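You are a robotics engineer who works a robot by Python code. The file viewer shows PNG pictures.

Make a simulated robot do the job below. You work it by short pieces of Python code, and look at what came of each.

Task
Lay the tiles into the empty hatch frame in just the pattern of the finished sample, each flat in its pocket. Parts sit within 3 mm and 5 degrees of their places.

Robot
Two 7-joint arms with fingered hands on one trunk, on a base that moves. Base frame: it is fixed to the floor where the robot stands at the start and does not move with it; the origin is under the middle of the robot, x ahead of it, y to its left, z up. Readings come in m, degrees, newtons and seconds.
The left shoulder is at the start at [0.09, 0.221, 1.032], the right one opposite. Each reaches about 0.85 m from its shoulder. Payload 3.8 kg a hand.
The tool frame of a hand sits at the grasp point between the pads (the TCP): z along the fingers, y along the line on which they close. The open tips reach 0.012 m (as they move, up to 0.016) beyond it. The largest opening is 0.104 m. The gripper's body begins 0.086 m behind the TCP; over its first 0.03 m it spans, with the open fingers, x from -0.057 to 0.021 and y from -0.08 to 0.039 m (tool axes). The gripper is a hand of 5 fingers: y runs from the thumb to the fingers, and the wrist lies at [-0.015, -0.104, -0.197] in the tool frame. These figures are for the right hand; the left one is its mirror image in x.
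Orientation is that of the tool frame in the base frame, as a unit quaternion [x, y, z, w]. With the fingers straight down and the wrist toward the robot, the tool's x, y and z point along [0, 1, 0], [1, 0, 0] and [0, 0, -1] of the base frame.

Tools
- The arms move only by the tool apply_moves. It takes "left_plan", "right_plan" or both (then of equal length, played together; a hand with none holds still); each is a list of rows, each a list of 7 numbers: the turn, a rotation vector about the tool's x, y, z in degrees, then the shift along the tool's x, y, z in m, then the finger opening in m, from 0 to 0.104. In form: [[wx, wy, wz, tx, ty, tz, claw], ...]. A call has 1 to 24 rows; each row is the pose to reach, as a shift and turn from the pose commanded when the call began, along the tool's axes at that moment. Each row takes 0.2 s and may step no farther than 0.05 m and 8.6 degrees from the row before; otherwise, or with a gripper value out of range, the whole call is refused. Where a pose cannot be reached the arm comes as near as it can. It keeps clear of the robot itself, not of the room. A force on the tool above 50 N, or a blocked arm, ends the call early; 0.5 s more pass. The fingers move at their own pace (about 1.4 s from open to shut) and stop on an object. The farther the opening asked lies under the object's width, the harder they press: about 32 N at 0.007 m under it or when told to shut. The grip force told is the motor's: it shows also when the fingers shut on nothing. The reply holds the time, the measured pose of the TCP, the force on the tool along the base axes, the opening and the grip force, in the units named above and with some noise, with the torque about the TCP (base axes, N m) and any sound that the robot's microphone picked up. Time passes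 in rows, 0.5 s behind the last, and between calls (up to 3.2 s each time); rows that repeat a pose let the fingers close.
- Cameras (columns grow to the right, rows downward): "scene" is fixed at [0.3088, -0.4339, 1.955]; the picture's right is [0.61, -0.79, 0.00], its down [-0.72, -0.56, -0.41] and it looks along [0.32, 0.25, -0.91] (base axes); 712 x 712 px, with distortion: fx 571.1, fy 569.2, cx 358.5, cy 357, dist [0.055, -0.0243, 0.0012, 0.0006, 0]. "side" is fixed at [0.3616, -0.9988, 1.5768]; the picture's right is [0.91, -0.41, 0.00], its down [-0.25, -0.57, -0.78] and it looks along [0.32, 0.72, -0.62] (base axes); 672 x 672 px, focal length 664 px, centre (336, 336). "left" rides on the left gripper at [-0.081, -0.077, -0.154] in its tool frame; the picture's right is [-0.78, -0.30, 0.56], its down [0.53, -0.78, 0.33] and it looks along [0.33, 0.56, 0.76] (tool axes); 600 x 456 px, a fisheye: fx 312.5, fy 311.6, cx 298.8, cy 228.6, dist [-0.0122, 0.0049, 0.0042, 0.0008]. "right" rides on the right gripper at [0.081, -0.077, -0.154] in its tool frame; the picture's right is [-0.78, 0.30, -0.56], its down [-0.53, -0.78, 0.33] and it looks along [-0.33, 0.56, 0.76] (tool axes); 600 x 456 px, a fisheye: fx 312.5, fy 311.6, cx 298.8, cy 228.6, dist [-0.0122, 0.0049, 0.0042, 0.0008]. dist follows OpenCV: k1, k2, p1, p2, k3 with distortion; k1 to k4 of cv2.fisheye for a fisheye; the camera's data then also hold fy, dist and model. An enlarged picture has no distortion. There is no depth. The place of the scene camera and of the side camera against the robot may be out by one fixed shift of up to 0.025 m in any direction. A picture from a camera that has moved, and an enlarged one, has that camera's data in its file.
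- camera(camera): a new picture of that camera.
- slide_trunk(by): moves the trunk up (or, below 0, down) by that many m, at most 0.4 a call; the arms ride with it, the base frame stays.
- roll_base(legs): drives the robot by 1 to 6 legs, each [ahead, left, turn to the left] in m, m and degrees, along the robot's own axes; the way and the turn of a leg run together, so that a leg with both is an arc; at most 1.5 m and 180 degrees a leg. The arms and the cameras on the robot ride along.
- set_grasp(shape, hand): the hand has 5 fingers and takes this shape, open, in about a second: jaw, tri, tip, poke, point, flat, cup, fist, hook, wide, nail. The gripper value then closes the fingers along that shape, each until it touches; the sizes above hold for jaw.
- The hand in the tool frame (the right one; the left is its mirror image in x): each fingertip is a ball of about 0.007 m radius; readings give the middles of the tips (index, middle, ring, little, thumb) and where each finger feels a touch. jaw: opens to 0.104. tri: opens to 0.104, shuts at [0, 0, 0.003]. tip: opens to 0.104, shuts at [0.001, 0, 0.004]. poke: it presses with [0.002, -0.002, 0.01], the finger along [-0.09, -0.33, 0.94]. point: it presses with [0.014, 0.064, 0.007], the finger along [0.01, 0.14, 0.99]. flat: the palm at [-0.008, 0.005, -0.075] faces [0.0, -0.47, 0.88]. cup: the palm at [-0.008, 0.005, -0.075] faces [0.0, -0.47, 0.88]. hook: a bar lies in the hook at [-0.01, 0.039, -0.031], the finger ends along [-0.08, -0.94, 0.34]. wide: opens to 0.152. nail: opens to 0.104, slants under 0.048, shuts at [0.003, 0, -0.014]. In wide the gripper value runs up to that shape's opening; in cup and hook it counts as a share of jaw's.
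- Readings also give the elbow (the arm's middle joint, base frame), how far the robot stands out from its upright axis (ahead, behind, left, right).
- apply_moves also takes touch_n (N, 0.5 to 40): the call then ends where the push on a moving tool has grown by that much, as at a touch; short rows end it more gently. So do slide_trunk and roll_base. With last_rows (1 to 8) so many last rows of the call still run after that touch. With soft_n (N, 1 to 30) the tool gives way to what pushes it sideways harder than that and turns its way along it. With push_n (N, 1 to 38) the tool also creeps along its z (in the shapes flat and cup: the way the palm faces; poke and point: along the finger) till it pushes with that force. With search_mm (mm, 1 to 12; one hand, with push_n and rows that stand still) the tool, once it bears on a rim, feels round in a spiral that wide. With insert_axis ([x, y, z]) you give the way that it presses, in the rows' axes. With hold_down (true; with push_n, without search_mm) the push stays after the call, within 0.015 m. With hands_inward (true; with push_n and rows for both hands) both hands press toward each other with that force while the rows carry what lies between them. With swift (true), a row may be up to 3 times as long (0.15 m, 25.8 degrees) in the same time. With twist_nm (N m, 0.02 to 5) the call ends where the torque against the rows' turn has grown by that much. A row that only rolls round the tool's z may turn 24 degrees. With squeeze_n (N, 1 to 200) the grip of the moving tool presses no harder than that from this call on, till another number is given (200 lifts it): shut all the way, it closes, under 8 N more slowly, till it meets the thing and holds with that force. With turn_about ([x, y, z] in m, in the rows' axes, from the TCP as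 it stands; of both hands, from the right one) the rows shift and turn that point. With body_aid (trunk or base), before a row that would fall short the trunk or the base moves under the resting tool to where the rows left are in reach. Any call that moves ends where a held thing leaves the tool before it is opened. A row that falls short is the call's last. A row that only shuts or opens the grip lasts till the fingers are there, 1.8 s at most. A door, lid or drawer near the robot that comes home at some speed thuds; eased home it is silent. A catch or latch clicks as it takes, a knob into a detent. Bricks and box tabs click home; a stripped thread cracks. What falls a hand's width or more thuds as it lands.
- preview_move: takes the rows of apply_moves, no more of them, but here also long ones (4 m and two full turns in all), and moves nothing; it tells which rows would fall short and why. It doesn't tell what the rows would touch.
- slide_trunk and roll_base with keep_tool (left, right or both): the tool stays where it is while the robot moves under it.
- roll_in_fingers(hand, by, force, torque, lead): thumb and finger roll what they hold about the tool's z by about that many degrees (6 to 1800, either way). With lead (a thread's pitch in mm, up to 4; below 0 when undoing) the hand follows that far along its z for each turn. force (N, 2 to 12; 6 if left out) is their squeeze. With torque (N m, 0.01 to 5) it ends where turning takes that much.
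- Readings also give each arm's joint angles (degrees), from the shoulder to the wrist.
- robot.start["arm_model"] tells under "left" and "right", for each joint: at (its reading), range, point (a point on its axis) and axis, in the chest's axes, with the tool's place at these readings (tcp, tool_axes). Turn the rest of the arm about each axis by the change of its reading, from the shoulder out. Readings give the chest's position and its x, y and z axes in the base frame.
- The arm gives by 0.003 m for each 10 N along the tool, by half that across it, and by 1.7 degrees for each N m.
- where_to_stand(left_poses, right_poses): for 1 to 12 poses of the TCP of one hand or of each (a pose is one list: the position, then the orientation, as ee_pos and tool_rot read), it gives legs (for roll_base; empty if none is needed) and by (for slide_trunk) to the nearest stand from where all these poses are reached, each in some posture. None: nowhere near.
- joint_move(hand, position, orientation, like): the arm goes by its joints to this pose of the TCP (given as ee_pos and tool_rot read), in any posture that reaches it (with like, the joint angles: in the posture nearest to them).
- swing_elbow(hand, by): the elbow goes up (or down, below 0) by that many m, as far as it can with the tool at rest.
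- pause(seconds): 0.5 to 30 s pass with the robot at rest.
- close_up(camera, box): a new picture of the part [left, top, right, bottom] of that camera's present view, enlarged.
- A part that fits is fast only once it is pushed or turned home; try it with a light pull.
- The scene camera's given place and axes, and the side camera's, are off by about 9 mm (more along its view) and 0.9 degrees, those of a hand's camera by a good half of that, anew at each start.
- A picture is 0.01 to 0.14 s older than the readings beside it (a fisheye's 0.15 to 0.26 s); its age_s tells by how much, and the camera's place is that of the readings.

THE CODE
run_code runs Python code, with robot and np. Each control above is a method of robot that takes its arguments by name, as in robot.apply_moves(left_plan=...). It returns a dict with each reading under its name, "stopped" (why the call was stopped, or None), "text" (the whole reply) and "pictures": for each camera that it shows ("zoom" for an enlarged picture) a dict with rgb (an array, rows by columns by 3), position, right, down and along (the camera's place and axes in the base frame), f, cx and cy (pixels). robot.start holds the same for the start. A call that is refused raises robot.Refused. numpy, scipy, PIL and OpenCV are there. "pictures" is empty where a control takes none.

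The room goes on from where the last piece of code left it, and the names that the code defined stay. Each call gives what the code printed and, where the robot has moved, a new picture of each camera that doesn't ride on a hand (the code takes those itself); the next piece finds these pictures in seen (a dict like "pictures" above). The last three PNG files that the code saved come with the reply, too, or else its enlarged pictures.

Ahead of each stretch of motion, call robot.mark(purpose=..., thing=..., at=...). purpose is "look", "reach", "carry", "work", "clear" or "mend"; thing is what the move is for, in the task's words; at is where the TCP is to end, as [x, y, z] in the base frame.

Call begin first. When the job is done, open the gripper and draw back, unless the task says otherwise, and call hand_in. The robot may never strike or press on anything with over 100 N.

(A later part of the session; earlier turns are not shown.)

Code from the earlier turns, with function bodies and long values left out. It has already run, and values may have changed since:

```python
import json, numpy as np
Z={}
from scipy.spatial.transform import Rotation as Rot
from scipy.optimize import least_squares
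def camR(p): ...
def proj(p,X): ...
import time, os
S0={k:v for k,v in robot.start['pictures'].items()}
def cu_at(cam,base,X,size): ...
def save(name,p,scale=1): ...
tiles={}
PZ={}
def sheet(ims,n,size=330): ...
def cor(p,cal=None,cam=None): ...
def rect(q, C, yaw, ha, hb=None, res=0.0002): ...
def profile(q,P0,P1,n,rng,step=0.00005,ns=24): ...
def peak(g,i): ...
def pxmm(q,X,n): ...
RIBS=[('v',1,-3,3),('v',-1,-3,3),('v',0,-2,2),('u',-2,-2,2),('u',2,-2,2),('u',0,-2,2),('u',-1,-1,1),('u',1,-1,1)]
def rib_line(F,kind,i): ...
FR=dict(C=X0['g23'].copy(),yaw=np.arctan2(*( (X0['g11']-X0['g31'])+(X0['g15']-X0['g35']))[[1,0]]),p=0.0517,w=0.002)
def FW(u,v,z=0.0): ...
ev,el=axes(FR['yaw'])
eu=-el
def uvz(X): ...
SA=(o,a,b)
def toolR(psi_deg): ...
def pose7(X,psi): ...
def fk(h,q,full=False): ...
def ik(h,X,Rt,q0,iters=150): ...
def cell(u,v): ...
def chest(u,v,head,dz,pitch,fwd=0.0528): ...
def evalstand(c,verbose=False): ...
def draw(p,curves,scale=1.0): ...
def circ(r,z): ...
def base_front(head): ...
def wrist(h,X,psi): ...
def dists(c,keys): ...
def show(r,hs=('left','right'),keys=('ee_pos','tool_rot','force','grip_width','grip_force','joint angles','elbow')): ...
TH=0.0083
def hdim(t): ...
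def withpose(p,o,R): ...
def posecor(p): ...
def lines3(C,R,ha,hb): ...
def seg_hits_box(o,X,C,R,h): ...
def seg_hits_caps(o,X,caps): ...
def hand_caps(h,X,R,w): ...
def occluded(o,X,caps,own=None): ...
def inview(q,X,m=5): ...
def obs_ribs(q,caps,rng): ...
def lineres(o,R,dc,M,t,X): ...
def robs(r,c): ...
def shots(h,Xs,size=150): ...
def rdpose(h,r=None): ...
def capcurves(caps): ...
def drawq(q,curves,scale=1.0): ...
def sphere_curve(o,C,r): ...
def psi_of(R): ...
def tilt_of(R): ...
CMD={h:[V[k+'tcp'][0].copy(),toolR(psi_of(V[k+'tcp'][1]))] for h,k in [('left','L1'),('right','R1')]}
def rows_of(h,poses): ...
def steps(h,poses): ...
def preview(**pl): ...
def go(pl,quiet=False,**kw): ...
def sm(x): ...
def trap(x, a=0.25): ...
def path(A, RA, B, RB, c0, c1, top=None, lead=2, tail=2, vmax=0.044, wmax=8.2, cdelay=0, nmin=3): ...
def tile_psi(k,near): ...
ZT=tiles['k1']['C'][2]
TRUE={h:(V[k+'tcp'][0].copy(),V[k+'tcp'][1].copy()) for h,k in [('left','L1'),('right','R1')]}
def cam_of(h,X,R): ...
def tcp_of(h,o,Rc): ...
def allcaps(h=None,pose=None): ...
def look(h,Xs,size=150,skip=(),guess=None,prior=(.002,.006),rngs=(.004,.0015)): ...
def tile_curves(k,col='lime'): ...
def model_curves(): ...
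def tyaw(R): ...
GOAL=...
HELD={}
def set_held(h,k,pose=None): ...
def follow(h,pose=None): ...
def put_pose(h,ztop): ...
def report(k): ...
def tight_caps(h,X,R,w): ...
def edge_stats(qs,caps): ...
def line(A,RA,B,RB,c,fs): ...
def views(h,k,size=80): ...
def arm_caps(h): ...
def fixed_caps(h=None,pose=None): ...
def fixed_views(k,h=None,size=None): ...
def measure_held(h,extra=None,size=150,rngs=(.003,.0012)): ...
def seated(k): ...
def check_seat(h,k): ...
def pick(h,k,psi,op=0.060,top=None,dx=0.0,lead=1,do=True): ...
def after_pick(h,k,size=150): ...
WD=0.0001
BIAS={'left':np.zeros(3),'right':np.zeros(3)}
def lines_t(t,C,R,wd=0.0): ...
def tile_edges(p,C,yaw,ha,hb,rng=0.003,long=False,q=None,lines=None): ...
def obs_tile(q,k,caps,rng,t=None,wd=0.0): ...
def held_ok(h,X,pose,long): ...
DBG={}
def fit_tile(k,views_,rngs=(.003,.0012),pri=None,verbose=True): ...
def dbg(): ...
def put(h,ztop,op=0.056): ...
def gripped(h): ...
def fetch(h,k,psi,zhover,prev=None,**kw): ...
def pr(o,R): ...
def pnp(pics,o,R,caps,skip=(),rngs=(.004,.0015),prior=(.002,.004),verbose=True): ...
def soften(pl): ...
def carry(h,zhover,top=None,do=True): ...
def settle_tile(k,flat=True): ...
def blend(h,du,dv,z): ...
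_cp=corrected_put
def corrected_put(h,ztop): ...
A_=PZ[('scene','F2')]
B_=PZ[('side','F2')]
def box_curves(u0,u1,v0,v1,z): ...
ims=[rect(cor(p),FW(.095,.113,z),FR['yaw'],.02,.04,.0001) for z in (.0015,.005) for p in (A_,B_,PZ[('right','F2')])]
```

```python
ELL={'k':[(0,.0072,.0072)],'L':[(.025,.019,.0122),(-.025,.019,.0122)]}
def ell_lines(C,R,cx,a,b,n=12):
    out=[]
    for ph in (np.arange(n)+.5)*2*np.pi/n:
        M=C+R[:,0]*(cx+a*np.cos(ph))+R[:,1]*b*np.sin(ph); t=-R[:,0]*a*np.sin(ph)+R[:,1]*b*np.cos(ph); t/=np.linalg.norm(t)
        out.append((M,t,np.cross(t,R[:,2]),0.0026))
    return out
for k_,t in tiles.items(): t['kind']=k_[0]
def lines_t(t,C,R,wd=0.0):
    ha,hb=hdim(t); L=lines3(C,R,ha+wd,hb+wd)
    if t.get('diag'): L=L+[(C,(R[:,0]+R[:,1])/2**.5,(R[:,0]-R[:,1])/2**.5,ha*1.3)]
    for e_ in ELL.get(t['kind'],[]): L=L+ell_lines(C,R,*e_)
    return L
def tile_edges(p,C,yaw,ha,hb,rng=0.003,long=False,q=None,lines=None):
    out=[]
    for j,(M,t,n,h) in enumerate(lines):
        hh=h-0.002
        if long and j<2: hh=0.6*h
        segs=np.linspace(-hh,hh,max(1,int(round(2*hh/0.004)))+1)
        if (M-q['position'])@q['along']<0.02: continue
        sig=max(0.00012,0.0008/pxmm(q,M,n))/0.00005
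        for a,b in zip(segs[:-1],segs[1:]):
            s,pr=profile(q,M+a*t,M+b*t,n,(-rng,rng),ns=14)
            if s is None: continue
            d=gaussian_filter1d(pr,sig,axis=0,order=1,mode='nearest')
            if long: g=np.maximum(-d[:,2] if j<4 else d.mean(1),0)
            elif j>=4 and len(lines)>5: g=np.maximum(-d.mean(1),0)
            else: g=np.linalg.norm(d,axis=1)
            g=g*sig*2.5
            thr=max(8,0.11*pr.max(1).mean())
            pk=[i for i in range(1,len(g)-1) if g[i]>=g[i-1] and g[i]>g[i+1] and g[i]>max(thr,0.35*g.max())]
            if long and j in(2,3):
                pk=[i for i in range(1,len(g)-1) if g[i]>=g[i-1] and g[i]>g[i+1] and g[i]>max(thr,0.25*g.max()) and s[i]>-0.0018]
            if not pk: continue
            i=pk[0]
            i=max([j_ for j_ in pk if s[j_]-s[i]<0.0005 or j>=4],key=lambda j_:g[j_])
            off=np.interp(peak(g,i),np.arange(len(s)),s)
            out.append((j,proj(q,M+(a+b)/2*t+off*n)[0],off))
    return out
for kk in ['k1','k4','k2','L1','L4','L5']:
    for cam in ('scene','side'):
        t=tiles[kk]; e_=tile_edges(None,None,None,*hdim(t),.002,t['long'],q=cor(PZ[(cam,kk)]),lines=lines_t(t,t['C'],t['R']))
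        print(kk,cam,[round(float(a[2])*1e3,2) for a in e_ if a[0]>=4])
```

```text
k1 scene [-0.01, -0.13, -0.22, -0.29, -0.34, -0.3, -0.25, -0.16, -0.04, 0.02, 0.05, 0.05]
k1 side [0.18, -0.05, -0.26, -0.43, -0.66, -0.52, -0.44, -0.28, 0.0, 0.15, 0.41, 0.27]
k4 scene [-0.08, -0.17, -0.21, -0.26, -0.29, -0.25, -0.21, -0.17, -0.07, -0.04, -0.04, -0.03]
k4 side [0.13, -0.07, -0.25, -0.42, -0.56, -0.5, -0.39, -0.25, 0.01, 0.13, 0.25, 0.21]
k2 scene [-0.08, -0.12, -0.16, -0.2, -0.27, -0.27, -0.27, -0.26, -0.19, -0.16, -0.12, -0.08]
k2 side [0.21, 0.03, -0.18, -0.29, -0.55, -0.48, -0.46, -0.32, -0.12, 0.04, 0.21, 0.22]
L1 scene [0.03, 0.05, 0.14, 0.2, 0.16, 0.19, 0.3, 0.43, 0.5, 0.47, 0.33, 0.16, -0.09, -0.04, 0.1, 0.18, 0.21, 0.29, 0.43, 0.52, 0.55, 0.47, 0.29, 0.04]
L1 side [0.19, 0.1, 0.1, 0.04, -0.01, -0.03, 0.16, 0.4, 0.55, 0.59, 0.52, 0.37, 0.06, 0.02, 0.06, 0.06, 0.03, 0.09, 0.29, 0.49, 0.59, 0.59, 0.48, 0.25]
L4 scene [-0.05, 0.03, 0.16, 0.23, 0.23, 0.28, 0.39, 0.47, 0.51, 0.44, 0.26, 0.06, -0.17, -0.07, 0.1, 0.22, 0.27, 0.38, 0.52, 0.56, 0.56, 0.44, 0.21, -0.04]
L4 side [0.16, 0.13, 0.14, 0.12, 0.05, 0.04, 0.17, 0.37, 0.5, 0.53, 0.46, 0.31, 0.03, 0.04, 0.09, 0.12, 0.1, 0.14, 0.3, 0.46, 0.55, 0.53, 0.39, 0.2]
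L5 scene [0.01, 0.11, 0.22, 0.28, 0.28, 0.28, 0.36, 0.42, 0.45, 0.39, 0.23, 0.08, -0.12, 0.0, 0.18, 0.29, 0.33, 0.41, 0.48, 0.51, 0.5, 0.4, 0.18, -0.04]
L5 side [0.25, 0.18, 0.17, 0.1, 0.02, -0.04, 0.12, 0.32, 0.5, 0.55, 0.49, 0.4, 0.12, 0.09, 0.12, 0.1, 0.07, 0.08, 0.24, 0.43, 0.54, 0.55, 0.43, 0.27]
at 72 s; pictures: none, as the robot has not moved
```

```python
ELL={'k':[(0,.00705,.00705)],'L':[(.02495,.01908,.01257),(-.02495,.01908,.01257)]}
def lines_t(t,C,R,wd=0.0):
    ha,hb=hdim(t); L=lines3(C,R,ha+wd,hb+wd); Ct=C+R[:,2]*0.00028
    if t.get('diag'): L=L+[(Ct,(R[:,0]+R[:,1])/2**.5,(R[:,0]-R[:,1])/2**.5,ha*1.3)]
    for e_ in ELL.get(t['kind'],[]): L=L+ell_lines(Ct,R,*e_)
    return L
_ft=fit_tile
def fit_tile(k,views_,rngs=(.003,.0012),pri=None,verbose=True):
    C,R=_ft(k,views_,rngs,pri,False)
    if verbose and 'ob' in DBG:
        r=DBG['r']; print('fit',k,[(q['cam'],np.bincount(np.minimum(o['j'],4),minlength=5).tolist()) for q,o,_ in DBG['ob']],'in',int((np.abs(r)<.2).sum()),'/',len(r),'med mm',round(np.median(np.abs(r)),3))
    return C,R
GOAL['k1']=(-2.5,1.5,90)
out=fetch('left','k1',0,0.0145,prev='rC')
```

```text
k1 20 [0.041 7.307] every row is in reach
t 77.4 left stopped None | read-cmd mm [ 0.8 -4.2 -0.5] F [-0.4, -0.4, -0.5] w 0.0437 gf 8.2 q [71.4, 77.6, -77.7, 89.5, 69.8, -44.4, 25.4] elbow z 1.1674
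   ['left_touch: [[-0.0088, 0.0232, 0.0044], [0.0086, 0.0229, 0.004], -, -, [0.0005, -0.0244, 0.0028]]', "left joints allow a turn about the tool's z of: [80.0, -140.0]"]
pnp ribs 0 None tile edges 78 0.28 sd [0.53 0.51 0.29]
left true-cmd uvz mm [ 0.09 -0.92 -0.22] dpsi 0.07 tilt [ 0.05 -0.11] true-read [-1.7  3.9  0.3]
fit k1 [('left', [5, 11, 3, 5, 12])] in 35 / 36 med mm 0.012
tile moved mm [-1.22 -0.21 -0.04] 0.26 in hand [ 0.14 -0.31  1.32]
fit rC [('side', [11, 6, 11, 6, 11]), ('scene', [11, 11, 11, 11, 14])] in 100 / 103 med mm 0.02
rC off mm u -0.36 v 0.00 top over ribs 4.93  dyaw -0.06  tilt [-0.02 -0.03]
k1 15 [0.04  0.025] psi -0.2 every row is in reach
t 80.6 left stopped None | read-cmd mm [-0.4 -3.9 -1.5] F [-0.4, -0.3, -0.2] w 0.0433 gf 8.0 q [78.0, 36.0, -82.8, 89.8, 43.0, -69.4, 65.9] elbow z 1.1294
   ['left_touch: [[-0.0091, 0.0229, 0.0033], [0.0091, 0.0237, 0.004], -, -, [-0.0005, -0.0244, 0.0027]]', "left joints allow a turn about the tool's z of: [110.0, -100.0]"]
pnp ribs 2 0.05 tile edges 148 0.33 sd [0.63 0.71 0.23]
left true-cmd uvz mm [ 0.3  -0.22  1.9 ] dpsi -0.27 tilt [-0.38 -0.16] true-read [0.2 3.5 3.4]
fit k1 [('left', [5, 11, 3, 5, 12])] in 36 / 36 med mm 0.021
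k1 off mm u 0.72 v 0.76 top over ribs 15.87  dyaw -0.77  tilt [0.6  0.59]
in hand mm [ 0.17 -0.17  1.85] was [ 0.14 -0.6   1.32]
k1 off mm u 0.72 v 0.76 top over ribs 15.87  dyaw -0.77  tilt [0.6  0.59]
at 81 s; pictures: scene, side, a.png
```

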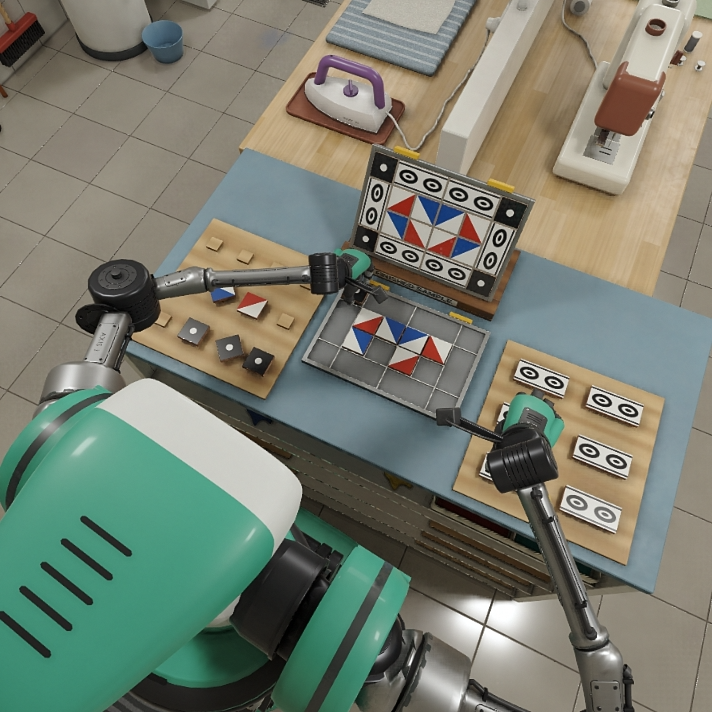

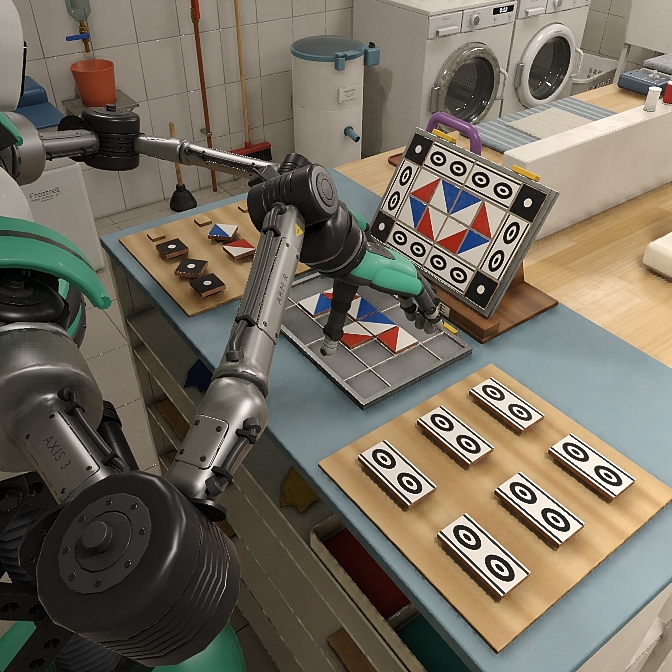

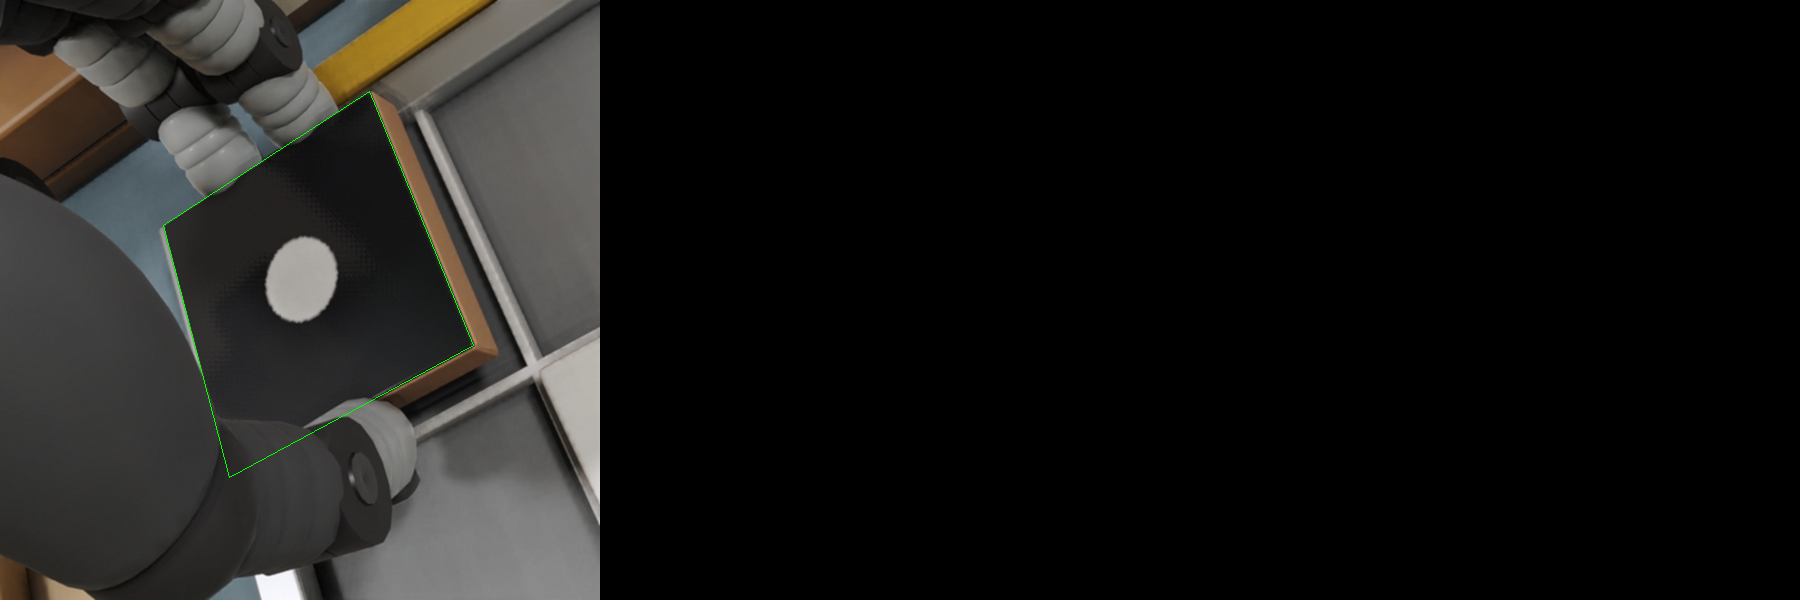

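```python
for kk in ('rA','bA','bC','rB','bD','rC'): settle_tile(kk)
# the sample's tiles as fixed landmarks
o_,a_,b_=SA; b_=b_-a_*(a_@b_); b_/=np.linalg.norm(b_); n_=np.cross(a_,b_)
def samp_R(yaw): 
    e1=np.cos(np.radians(yaw))*b_-np.sin(np.radians(yaw))*a_; return np.stack([e1,np.cross(n_,e1),n_],1)
SL={('k',-2.5,1.5,0),('k',2.5,1.5,0),('k',-2.5,-1.5,0),('k',2.5,-1.5,0),('L',-1,1.5,90),('L',1,1.5,90),('L',-1,-1.5,90),('L',1,-1.5,90),('L',-2.5,0,0),('L',2.5,0,0)}|{(kk[0],)+g for kk,g in GOAL.items() if kk[0] in 'rb'}
SAMPLE={}
for i,(kd,u,v,yw) in enumerate(sorted(SL)):
    SAMPLE['S%d'%i]=dict(C=o_+a_*u*FR['p']+b_*v*FR['p']-n_*.00028,R=samp_R(yw),long=kd=='L',diag=kd in'rb',kind=kd,state='sample',uv=(u,v))
sv=[cor(Z['s_sample']),cor(Z['d_sample'])]
for u in (-.09,0,.09):
    for v in (-.045,.045):
        X=o_+a_*u+b_*v; sv+= [cor(cu_at('side',cor(S0['side']),X,112))]+([cor(cu_at('scene',cor(S0['scene']),X,119))] if u>=0 else [])
caps=fixed_caps()
for it in range(2):
    ob=[]
    for q in sv:
        for kk,t in SAMPLE.items():
            if inview(q,t['C'],30):
                o=obs_tile(q,kk,caps if q not in [] else [],.002 if it==0 else .001,t) if False else obs_tile(q,kk,caps,.002 if it==0 else .001,t)
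                if o is not None and (o['j']>=4).any(): m=o['j']>=4; ob.append((q,{f:o[f][m] for f in ('dc','M','t','X')}))
    def f(x):
        Rr=Rot.from_rotvec(x[3:6]).as_matrix()
        return np.concatenate([robs(lineres(q['position'],camR(q),o['dc'],o_+x[:3]+(1+x[6])*(o['M']-o_)@Rr.T,o['t']@Rr.T,o['X'])/.0001,1.5) for q,o in ob]+[[x[6]/.001]])
    s=least_squares(f,np.zeros(7),x_scale=.001); x=s.x; Rr=Rot.from_rotvec(x[3:6]).as_matrix()
    for t in SAMPLE.values(): t['C']=o_+x[:3]+(1+x[6])*Rr@(t['C']-o_); t['R']=Rr@t['R']
    print(len(s.fun),x*1e3,np.median(np.abs(s.fun))*.1)
```

```text
fit rA [('scene', [11, 11, 11, 11, 14])] in 54 / 58 med mm 0.045
rA off mm u 0.02 v 0.16 top over ribs 4.90  dyaw 0.39  tilt [-0.02 -0.05]
fit bA [('side', [0, 1, 0, 6, 4]), ('scene', [11, 11, 11, 11, 14])] in 68 / 69 med mm 0.035
bA off mm u -0.37 v 0.37 top over ribs 4.89  dyaw -0.53  tilt [0.02 0.06]
fit bC [('side', [6, 11, 11, 0, 6]), ('scene', [11, 11, 11, 11, 14])] in 88 / 92 med mm 0.026
bC off mm u -0.07 v -0.99 top over ribs 4.96  dyaw -0.11  tilt [ 0.03 -0.01]
fit rB [('side', [11, 11, 11, 11, 14]), ('scene', [11, 11, 11, 11, 14])] in 94 / 116 med mm 0.025
rB off mm u -0.28 v -0.57 top over ribs 4.97  dyaw -0.35  tilt [0.09 0.05]
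fit bD [('side', [0, 5, 1, 4, 11]), ('scene', [11, 11, 11, 11, 14])] in 79 / 79 med mm 0.044
bD off mm u -0.45 v 0.67 top over ribs 4.89  dyaw -0.21  tilt [-0.02 -0.04]
fit rC [('side', [11, 6, 11, 6, 11]), ('scene', [11, 11, 11, 11, 14])] in 97 / 103 med mm 0.01
rC off mm u -0.39 v 0.01 top over ribs 4.91  dyaw -0.05  tilt [-0.02 -0.02]
2181 [ 0.0861  0.3141 -0.2425  2.8941  0.9465  2.5388  0.0304] 0.06680528842750373
2197 [-0.0001  0.0002 -0.0015  0.0138  0.0129  0.0238 -0.0009] 0.06721745737997645
at 81 s; pictures: 415_zoom.png, 416_zoom.png, 417_zoom.png
```

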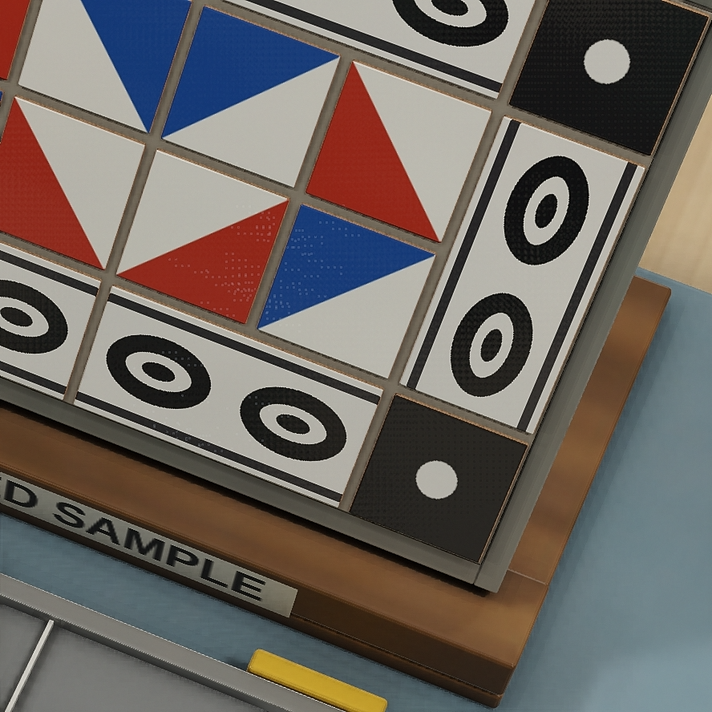

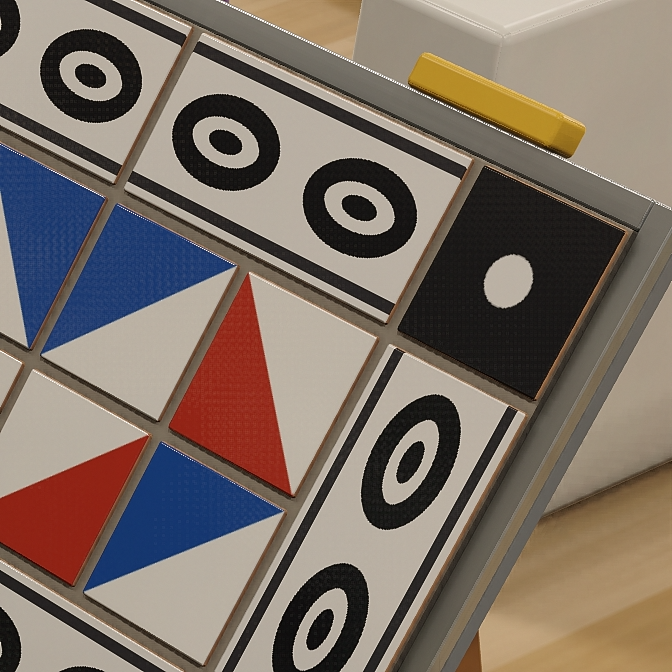

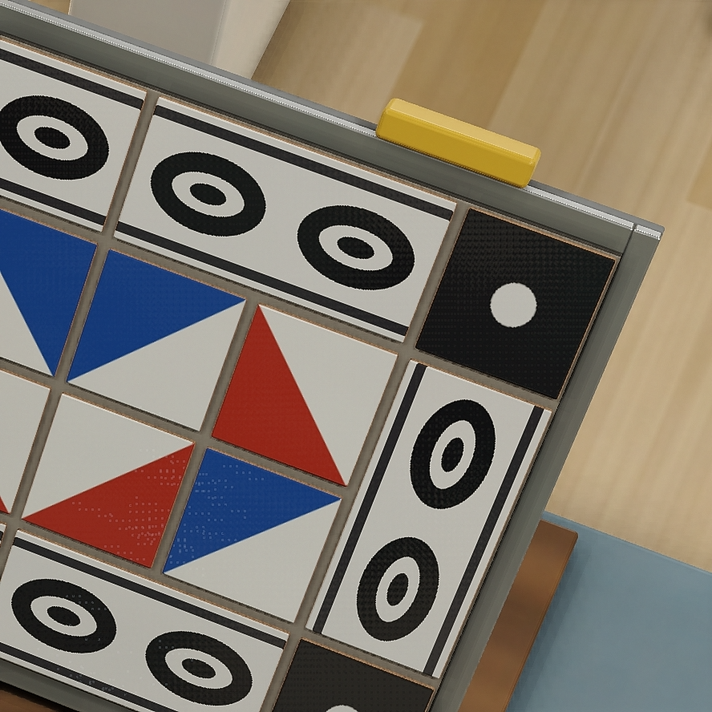

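```python
def obs_ribs(q,caps,rng):
    out=[]; o=q['position']
    for kind,i,a,b in RIBS:
        M,t,n=rib_line(FR,kind,i)
        fs=np.concatenate([c+np.array([.14,.32,.5,.68,.86]) for c in range(a,b)])*FR['p']; P=M+fs[:,None]*t
        far=np.sign((P-o)@n); E=P+n*far[:,None]*FR['w']/2; uv=proj(q,E); H,W=q['rgb'].shape[:2]
        ok=((E-o)@q['along']>.03)&(uv[:,0]>5)&(uv[:,0]<W-5)&(uv[:,1]>5)&(uv[:,1]<H-5)
        if not ok.any(): continue
        for dd in (t*.004,-t*.004,n*far[:,None]*(rng*.5+.0003),-n*far[:,None]*rng*.5): ok[ok]&=~occluded(o,(E+dd)[ok],caps) if ok.any() else False
        for e,fr in zip(E[ok],far[ok]):
            nn=n*fr; sc=pxmm(q,e,nn)
            if sc<1.2: continue
            s,pr=profile(q,e-t*.003,e+t*.003,nn,(-rng-.0008,rng+.0005),ns=16)
            if s is None: continue
            sig=max(0.0001,0.0007/sc)/0.00005; y=gaussian_filter1d(pr.mean(1),sig,mode='nearest'); g=-np.gradient(y)*sig*2.5
            m=np.where(np.abs(s)<rng)[0]; j=m[np.argmax(g[m])]
            if g[j]<18 or j in (m[0],m[-1]): continue
            off=np.interp(peak(g,j),np.arange(len(s)),s); out.append((e,t,e+nn*off))
    if not out: return None
    X=np.array([x[2] for x in out]); d=X-o; d/=np.linalg.norm(d,axis=1)[:,None]
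    return dict(k='F',j=np.full(len(X),-1),dc=d@camR(q),M=np.array([x[0] for x in out]),t=np.array([x[1] for x in out]),X=X)
def pnp(pics,o,R,caps,skip=(),rngs=(.003,.0012),prior=(.002,.004),verbose=True):
    o0,R0=o.copy(),R.copy()
    for it,rng in enumerate(rngs):
        ob=[]
        for p in pics:
            q=withpose(p,o,R); ob.append(obs_ribs(q,caps,min(rng,.002) if it==0 else .0007))
            for k,t in list(tiles.items())+list(SAMPLE.items()):
                if k not in skip and t['state'] in('tray','laid','sample') and inview(q,t['C'],100) and pxmm(q,t['C'],t['R'][:,0])>1.5 and pxmm(q,t['C'],t['R'][:,1])>1.5:
                    x=obs_tile(q,k,caps,rng,t,wd=WD)
                    if x and t['state']=='sample': m=x['j']>=4; x={f:(v[m] if f!='k' else v) for f,v in x.items()} if m.any() else None
                    ob.append(x)
        ob=[x for x in ob if x]; A={f:np.concatenate([x[f] for x in ob]) for f in ('dc','M','t','X')}
        cls=np.concatenate([np.where(x['j']<0,0,np.where(x['j']<4,1,3 if x['k'][0]=='S' else 2)) for x in ob]); sg=np.array([.0005,.003,.001,.0015])[cls]
        x=np.r_[o-o0,Rot.from_matrix(R0.T@R).as_rotvec()]
        for c in (10,3,1):
            f=lambda x:np.r_[robs(lineres(o0+x[:3],R0@Rot.from_rotvec(x[3:]).as_matrix(),**A),c*.0007)/sg,x[:3]/prior[0],x[3:]/prior[1]]
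            s=least_squares(f,x,x_scale=.001); x=s.x
        o=o0+x[:3]; R=R0@Rot.from_rotvec(x[3:]).as_matrix()
    r=np.abs(lineres(o,R,**A))*1e3; sd=np.sqrt(np.diag(np.linalg.inv(s.jac.T@s.jac)))
    if verbose: print('pnp',{nm:(int((cls==i).sum()),round(float(np.median(r[cls==i])),2)) for i,nm in enumerate(['ribs','edges','prints','sample']) if (cls==i).any()},'sd',(sd[:3]*1e3).round(2))
    return o,R
def marks_for(h):
    X,R=CMD[h]; m=-1 if h=='left' else 1
    cand=[X+R@np.array([m*a,b_,0.012]) for a,b_ in [(.06,.05),(.07,-.04),(0.0,.09),(.12,.02),(0,-.08),(-.05,-.06)]]
    ex=[P for P in cand if abs(uvz(P)[0])<.17 and abs(uvz(P)[1])<.115]
    o,Rc=cam_of(h,X,R); q=withpose(S0[h],o,Rc); best=[]
    for t in SAMPLE.values():
        uv=proj(q,t['C'])[0]
        if 70<uv[0]<530 and 50<uv[1]<400 and not occluded(o,t['C'],allcaps())[0]: best.append((np.linalg.norm(t['C']-X),t['C']))
    best.sort(key=lambda x:x[0]); sel=[]
    for d,P in best:
        if all(np.linalg.norm(P-Q)>.09 for Q in sel) and len(sel)<2: sel.append(P)
    return ex+sel
def own_view(h,k):
    X,R=CMD[h]; lg=tiles[k]['long']; m=-1 if h=='left' else 1
    b,zs=look(h,[tiles[k]['C']+(R[:,0]*m*.012 if lg else 0)]+marks_for(h),150 if not lg else 190,skip=(k,),rngs=(.003,.0012))
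    return b,zs,(zs[0],[],lambda X_:held_ok(h,X_,TRUE[h],lg),WD)
def measure_held(h):
    k=HELD[h][0]; follow(h); b,zs,own=own_view(h,k); follow(h,TRUE[h])
    tiles[k]['C'],tiles[k]['R']=fit_tile(k,[own],pri=(.003,.0006,.012)); report(k)
    fv=fixed_views(k,h)
    if fv: tiles[k]['C'],tiles[k]['R']=fit_tile(k,[own]+fv,(.0015,.001),pri=(.001,.001,.012))
    old=HELD[h][1]; set_held(h,k); print('in hand mm',(HELD[h][1]*1e3).round(2),'was',(old*1e3).round(2))
    e=report(k); return b,zs,fv,e
def check_seat(h,k):
    seated(k); b,zs,own=own_view(h,k); fv=fixed_views(k,h)
    tiles[k]['C'],tiles[k]['R']=fit_tile(k,[own]+fv,(.003,.0012),pri=(.002,.002,.03)); e=report(k)
    return b,zs,fv,e
t0=time.time(); b,zs,fv,e=measure_held('left'); print(time.time()-t0)
save('a',drawq(b,model_curves(),2))
```

```text
pnp {'ribs': (19, 0.08), 'edges': (121, 0.81), 'prints': (40, 0.17), 'sample': (97, 0.21)} sd [0.12 0.14 0.11]
left true-cmd uvz mm [ 0.1  -0.55  1.72] dpsi -0.13 tilt [-0.12 -0.08] true-read [-0.2  3.7  3.2]
fit k1 [('left', [5, 11, 3, 5, 12])] in 36 / 36 med mm 0.015
k1 off mm u 0.53 v 0.40 top over ribs 15.64  dyaw -0.63  tilt [0.41 0.54]
in hand mm [ 0.16 -0.2   1.9 ] was [ 0.17 -0.17  1.85]
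k1 off mm u 0.53 v 0.40 top over ribs 15.64  dyaw -0.63  tilt [0.41 0.54]
13.627453804016113
at 81 s; pictures: a.png
```

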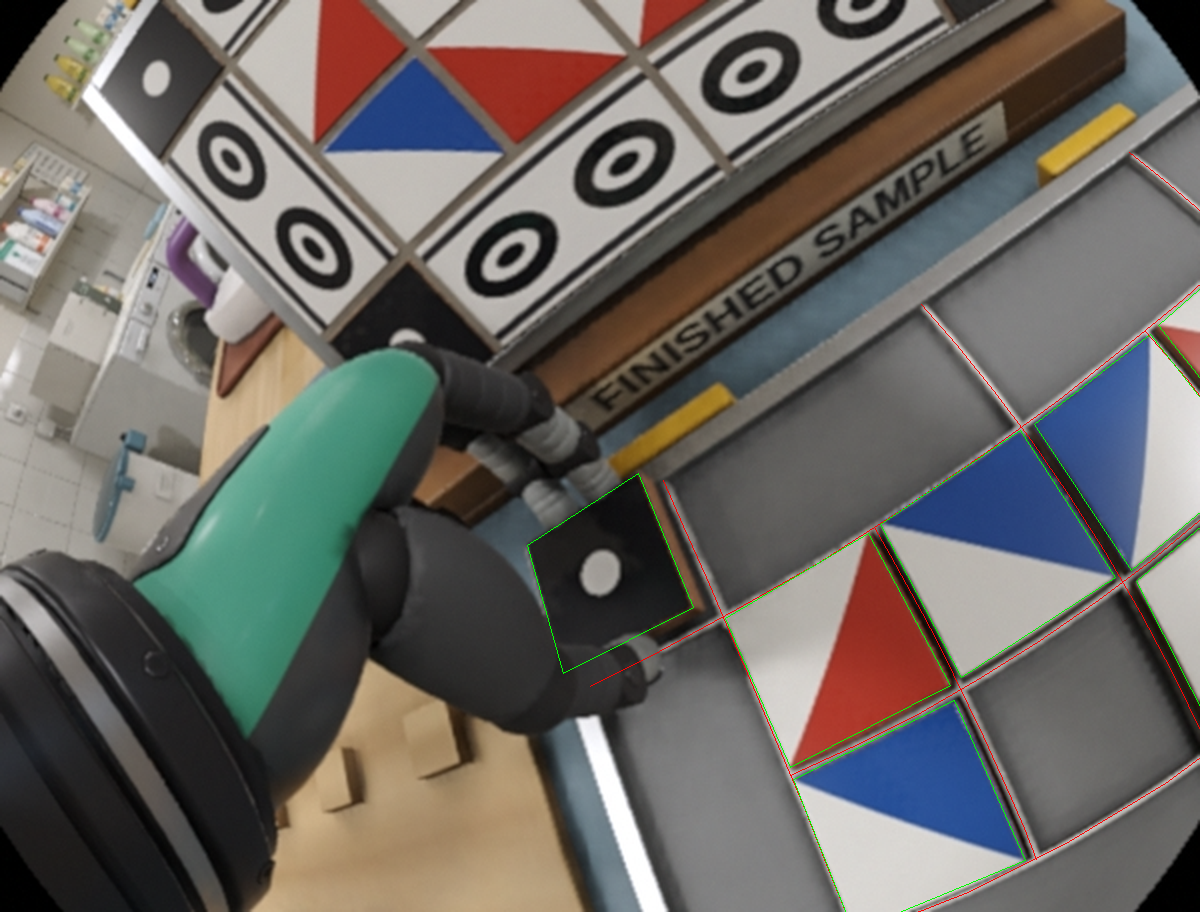

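```python
def corrected_put(h,ztop):
    k=HELD[h][0]; t=tiles[k]; u,v,yaw=GOAL[k]
    dy=np.radians((yaw-tyaw(t['R'])+180)%360-180); Rz=Rot.from_euler('z',dy).as_matrix()
    under=t['C']-t['R'][:,2]*TH; under[2]=t['C'][2]
    X,R=TRUE[h]; Xn=FW(u*FR['p'],v*FR['p'],ztop)+Rz@(X-under)
    err=X-CMD[h][0]; err=np.r_[(0.6*err+0.4*BIAS[h])[:2],BIAS[h][2]]
    RB=Rz@CMD[h][1]
    return Xn-err+RB[:,0]*(-0.0002 if h=='left' else 0.0002),RB
b,zs,fv,e=put('left',0.0114,op=0.054)
```

```text
correction uvz mm [-0.05 -0.32 -2.52] 0.63
t 82.5 left stopped None | read-cmd mm [-1.2 -3.9  1.2] F [-3.4, -1.1, 1.2] w 0.0531 gf 0.0 q [77.8, 36.0, -82.8, 89.9, 42.5, -69.7, 66.7] elbow z 1.1307
   ['left_touch: [[-0.0098, 0.0341, 0.0099], -, -, -, -]', "left joints allow a turn about the tool's z of: [110.0, -90.0]"]
pnp {'ribs': (10, 0.05), 'edges': (122, 0.94), 'prints': (39, 0.08), 'sample': (98, 0.26)} sd [0.14 0.15 0.13]
left true-cmd uvz mm [ 0.14 -1.74  0.56] dpsi -0.1 tilt [-0.07 -0.01] true-read [-0.4  3.4 -0.7]
fit k1 [('left', [5, 11, 3, 5, 12])] in 36 / 36 med mm 0.023
k1 off mm u -0.46 v -0.07 top over ribs 4.00  dyaw -0.12  tilt [ 0.09 -0.03]
at 82 s; pictures: scene, side, a.png
```

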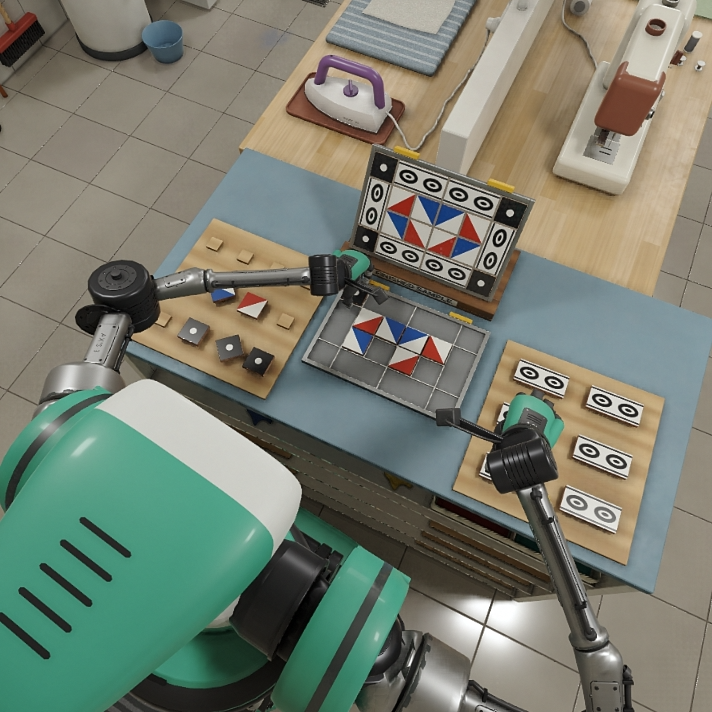

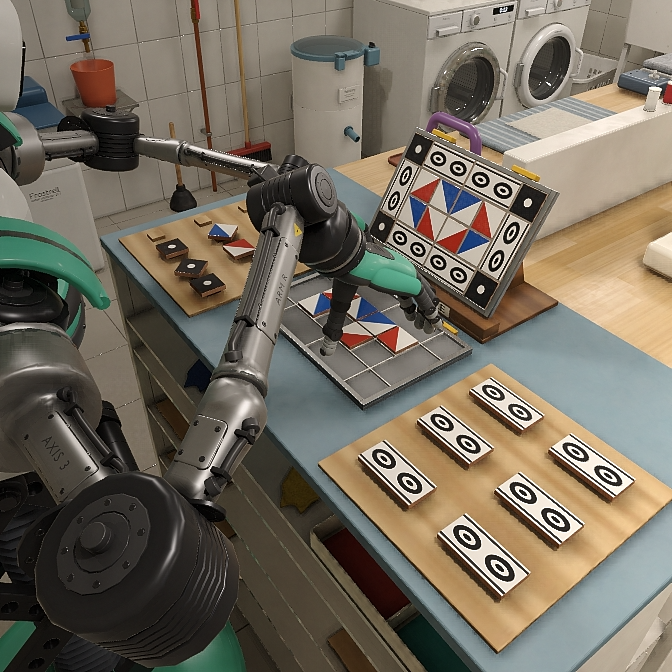

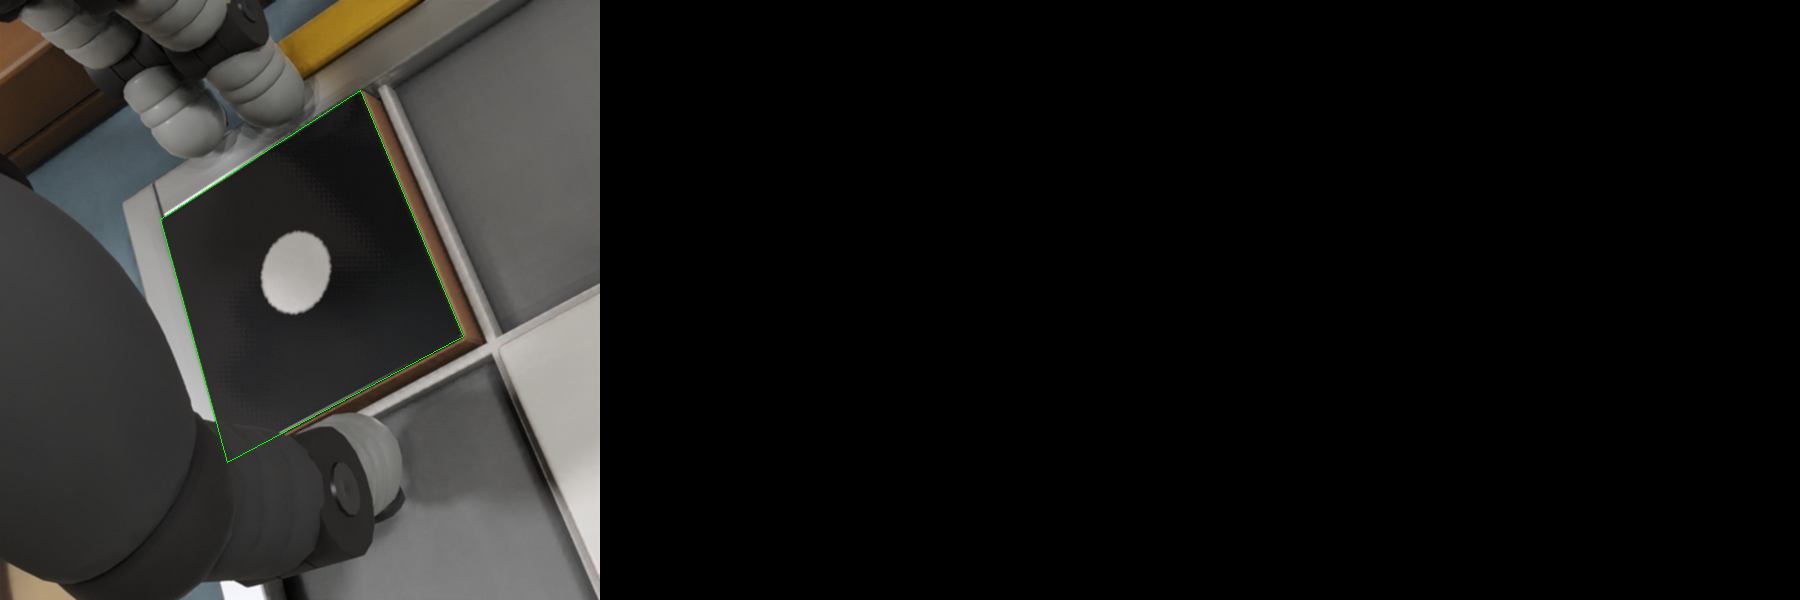

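```python
GZ=0.0021
def fetch(h,k,psi,zhover,prev=None,**kw):
    r=pick(h,k,psi,**kw)
    if isinstance(r,list): print('NOT RUN'); return
    assert r['stopped'] is None and gripped(h)
    b,zs=after_pick(h,k)
    if prev: settle_tile(prev)
    c=HELD[h][1]; assert abs(c[0])<.004 and abs(c[1])<.003 and -.001<c[2]<.004,c
    return deliver(h,zhover)
def deliver(h,zhover):
    k=HELD[h][0]; r=carry(h,zhover)
    if isinstance(r,list): print('NOT CARRIED'); return
    assert r['stopped'] is None and gripped(h)
    b,zs,fv,e=measure_held(h)
    save('a',sheet([drawq(zs[0],tile_curves(k))]+[drawq(v[0],tile_curves(k)) for v in fv],3,600))
    return b,zs,fv,e
# dry run of the long turn
R_=toolR(tile_psi('bB',44)); n=len(soften(path(tiles['bB']['C'],R_,cell(1.5,-.5),toolR(-90),0,0,top=ZT+.045,lead=1,tail=2))); print(n,psi_of(R_))
if n<=24: out=fetch('left','bB',44,0.0175,prev='k1')
```

```text
23 43.875195165109375
bB 15 [0.038 5.791] every row is in reach
t 87.0 left stopped None | read-cmd mm [-1.5 -2.9  0.3] F [0.2, -0.2, -1.4] w 0.0443 gf 8.6 q [70.5, 76.9, -80.1, 120.1, 40.9, -84.4, 98.4] elbow z 1.1614
   ['left_touch: [[-0.0094, 0.0229, 0.0038], [0.0082, 0.0236, 0.0029], -, -, [-0.0004, -0.0249, 0.0027]]', "left joints allow a turn about the tool's z of: [240.0, -90.0]"]
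pnp {'edges': (69, 0.42), 'prints': (26, 0.15)} sd [0.47 0.5  0.46]
left true-cmd uvz mm [ 0.01 -1.34 -0.3 ] dpsi -0.25 tilt [ 0.04 -0.15] true-read [ 0.2  2.6 -0.6]
fit bB [('left', [3, 5, 11, 5, 14])] in 35 / 38 med mm 0.016
tile moved mm [-0.68 -0.92 -0.18] -0.11 in hand [-0.87 -0.16  1.98]
fit k1 [('scene', [11, 11, 11, 11, 12])] in 56 / 56 med mm 0.059
k1 off mm u -0.00 v -0.38 top over ribs 4.90  dyaw -0.10  tilt [-0.04 -0.06]
bB 23 [0.028 8.122] psi -90.1 every row is in reach
t 92.7 left stopped None | read-cmd mm [-0.8 -2.8  0.3] F [0.0, -0.5, -0.6] w 0.0439 gf 7.6 q [77.8, 13.5, -79.5, 70.3, 92.5, -58.2, -34.9] elbow z 1.1182
   ['left_touch: [[-0.0095, 0.023, 0.0043], [0.0091, 0.0231, 0.0051], -, -, [0.0, -0.0247, 0.0024]]', "left joints allow a turn about the tool's z of: [40.0, -150.0]"]
pnp {'ribs': (60, 0.13), 'edges': (215, 0.75), 'prints': (77, 0.53)} sd [0.2  0.14 0.12]
left true-cmd uvz mm [-0.7   0.    0.12] dpsi 0.06 tilt [ 0.25 -0.14] true-read [ 0.6  3.5 -0.1]
fit bB [('left', [3, 4, 11, 5, 14])] in 37 / 37 med mm 0.014
bB off mm u -0.38 v 0.55 top over ribs 17.62  dyaw 0.07  tilt [0.24 0.36]
fit bB [('left', [3, 5, 11, 5, 14]), ('side', [6, 1, 11, 0, 8]), ('scene', [3, 1, 11, 0, 12])] in 84 / 91 med mm 0.055
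in hand mm [-0.93 -0.77  1.76] was [-0.87 -0.6   1.98]
bB off mm u -0.42 v 0.49 top over ribs 17.84  dyaw 0.08  tilt [0.05 0.76]
at 93 s; pictures: scene, side, a.png
```

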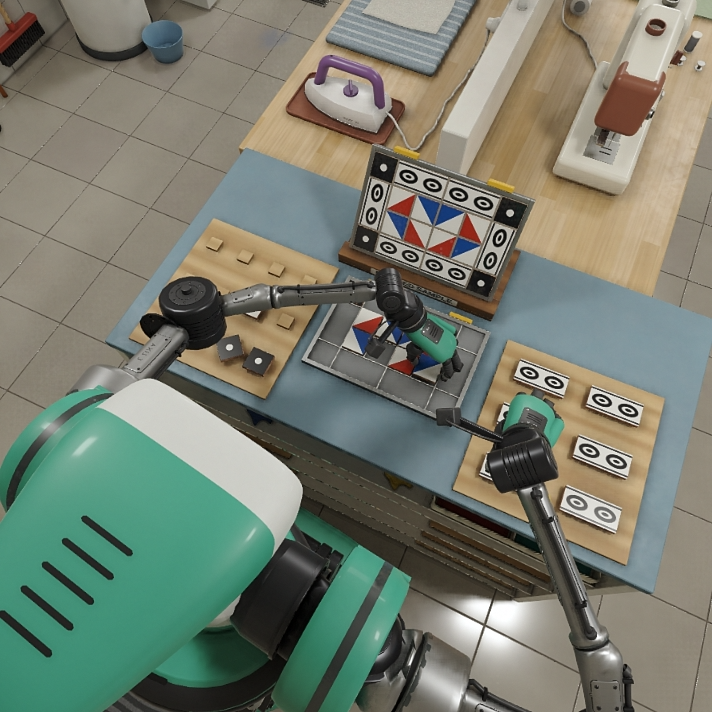

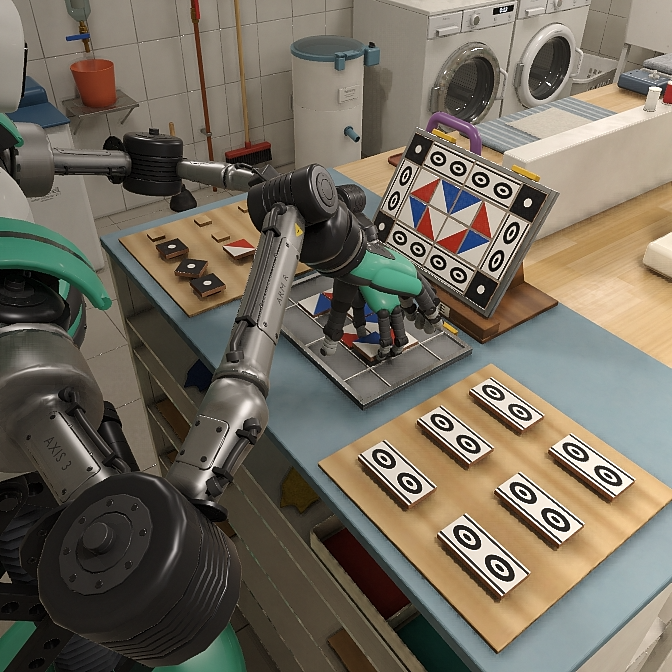

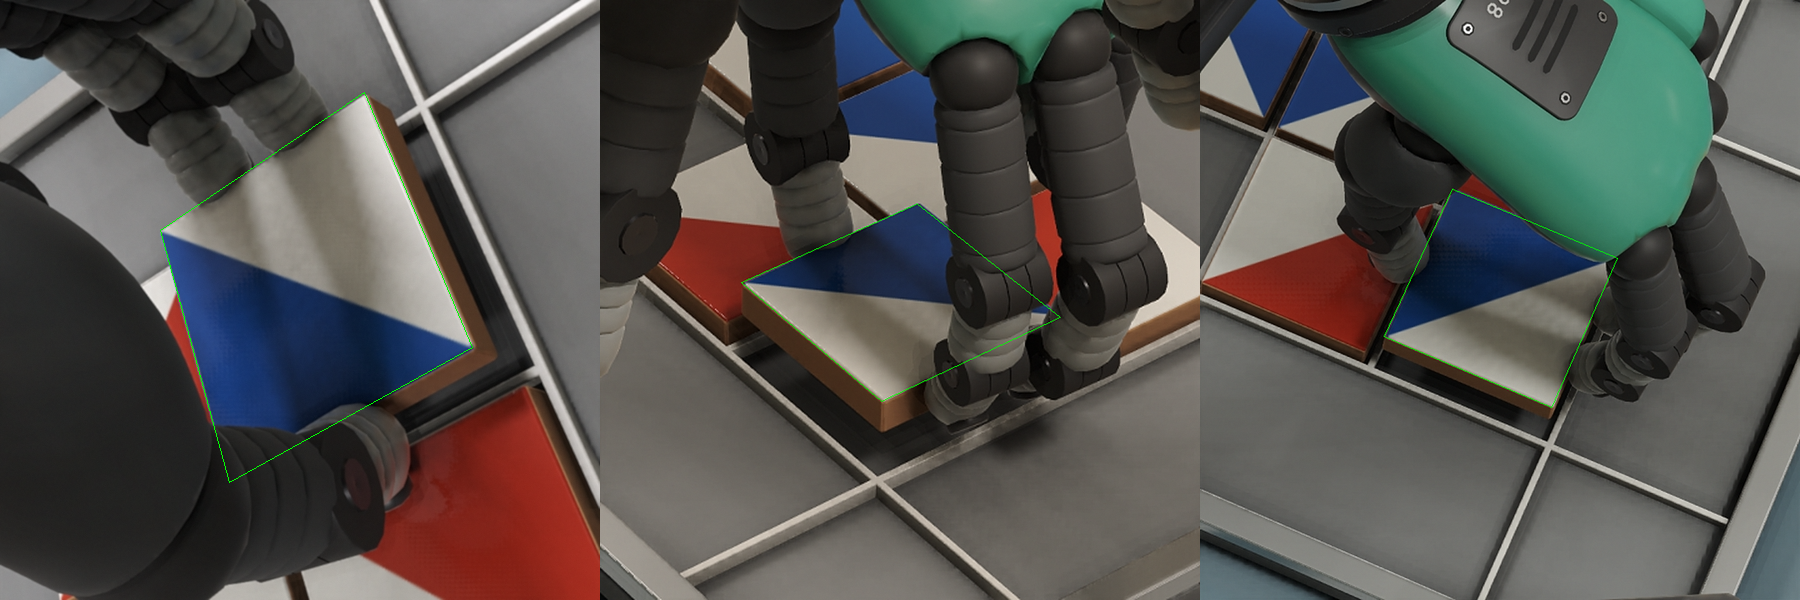

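```python
b,zs,fv,e=put('left',0.0152,op=0.055)
```

```text
correction uvz mm [ 0.32 -0.36 -2.52] -0.08
t 94.6 left stopped None | read-cmd mm [-1.2 -4.7  0.4] F [0.5, 0.3, 0.0] w 0.0543 gf 0.1 q [77.7, 13.4, -79.6, 70.2, 92.3, -58.0, -34.8] elbow z 1.1178
   ["left joints allow a turn about the tool's z of: [40.0, -150.0]"]
pnp {'ribs': (59, 0.14), 'edges': (204, 0.71), 'prints': (72, 0.19)} sd [0.2  0.14 0.12]
left true-cmd uvz mm [ 0.11 -0.16  0.98] dpsi 0.14 tilt [ 0.25 -0.03] true-read [1.  4.6 0.6]
fit bB [('left', [4, 5, 11, 4, 14]), ('side', [11, 3, 11, 1, 8]), ('scene', [6, 8, 11, 0, 12])] in 98 / 109 med mm 0.083
bB off mm u 0.45 v 0.11 top over ribs 4.83  dyaw 0.96  tilt [0.18 0.11]
at 95 s; pictures: scene, side, a.png
```

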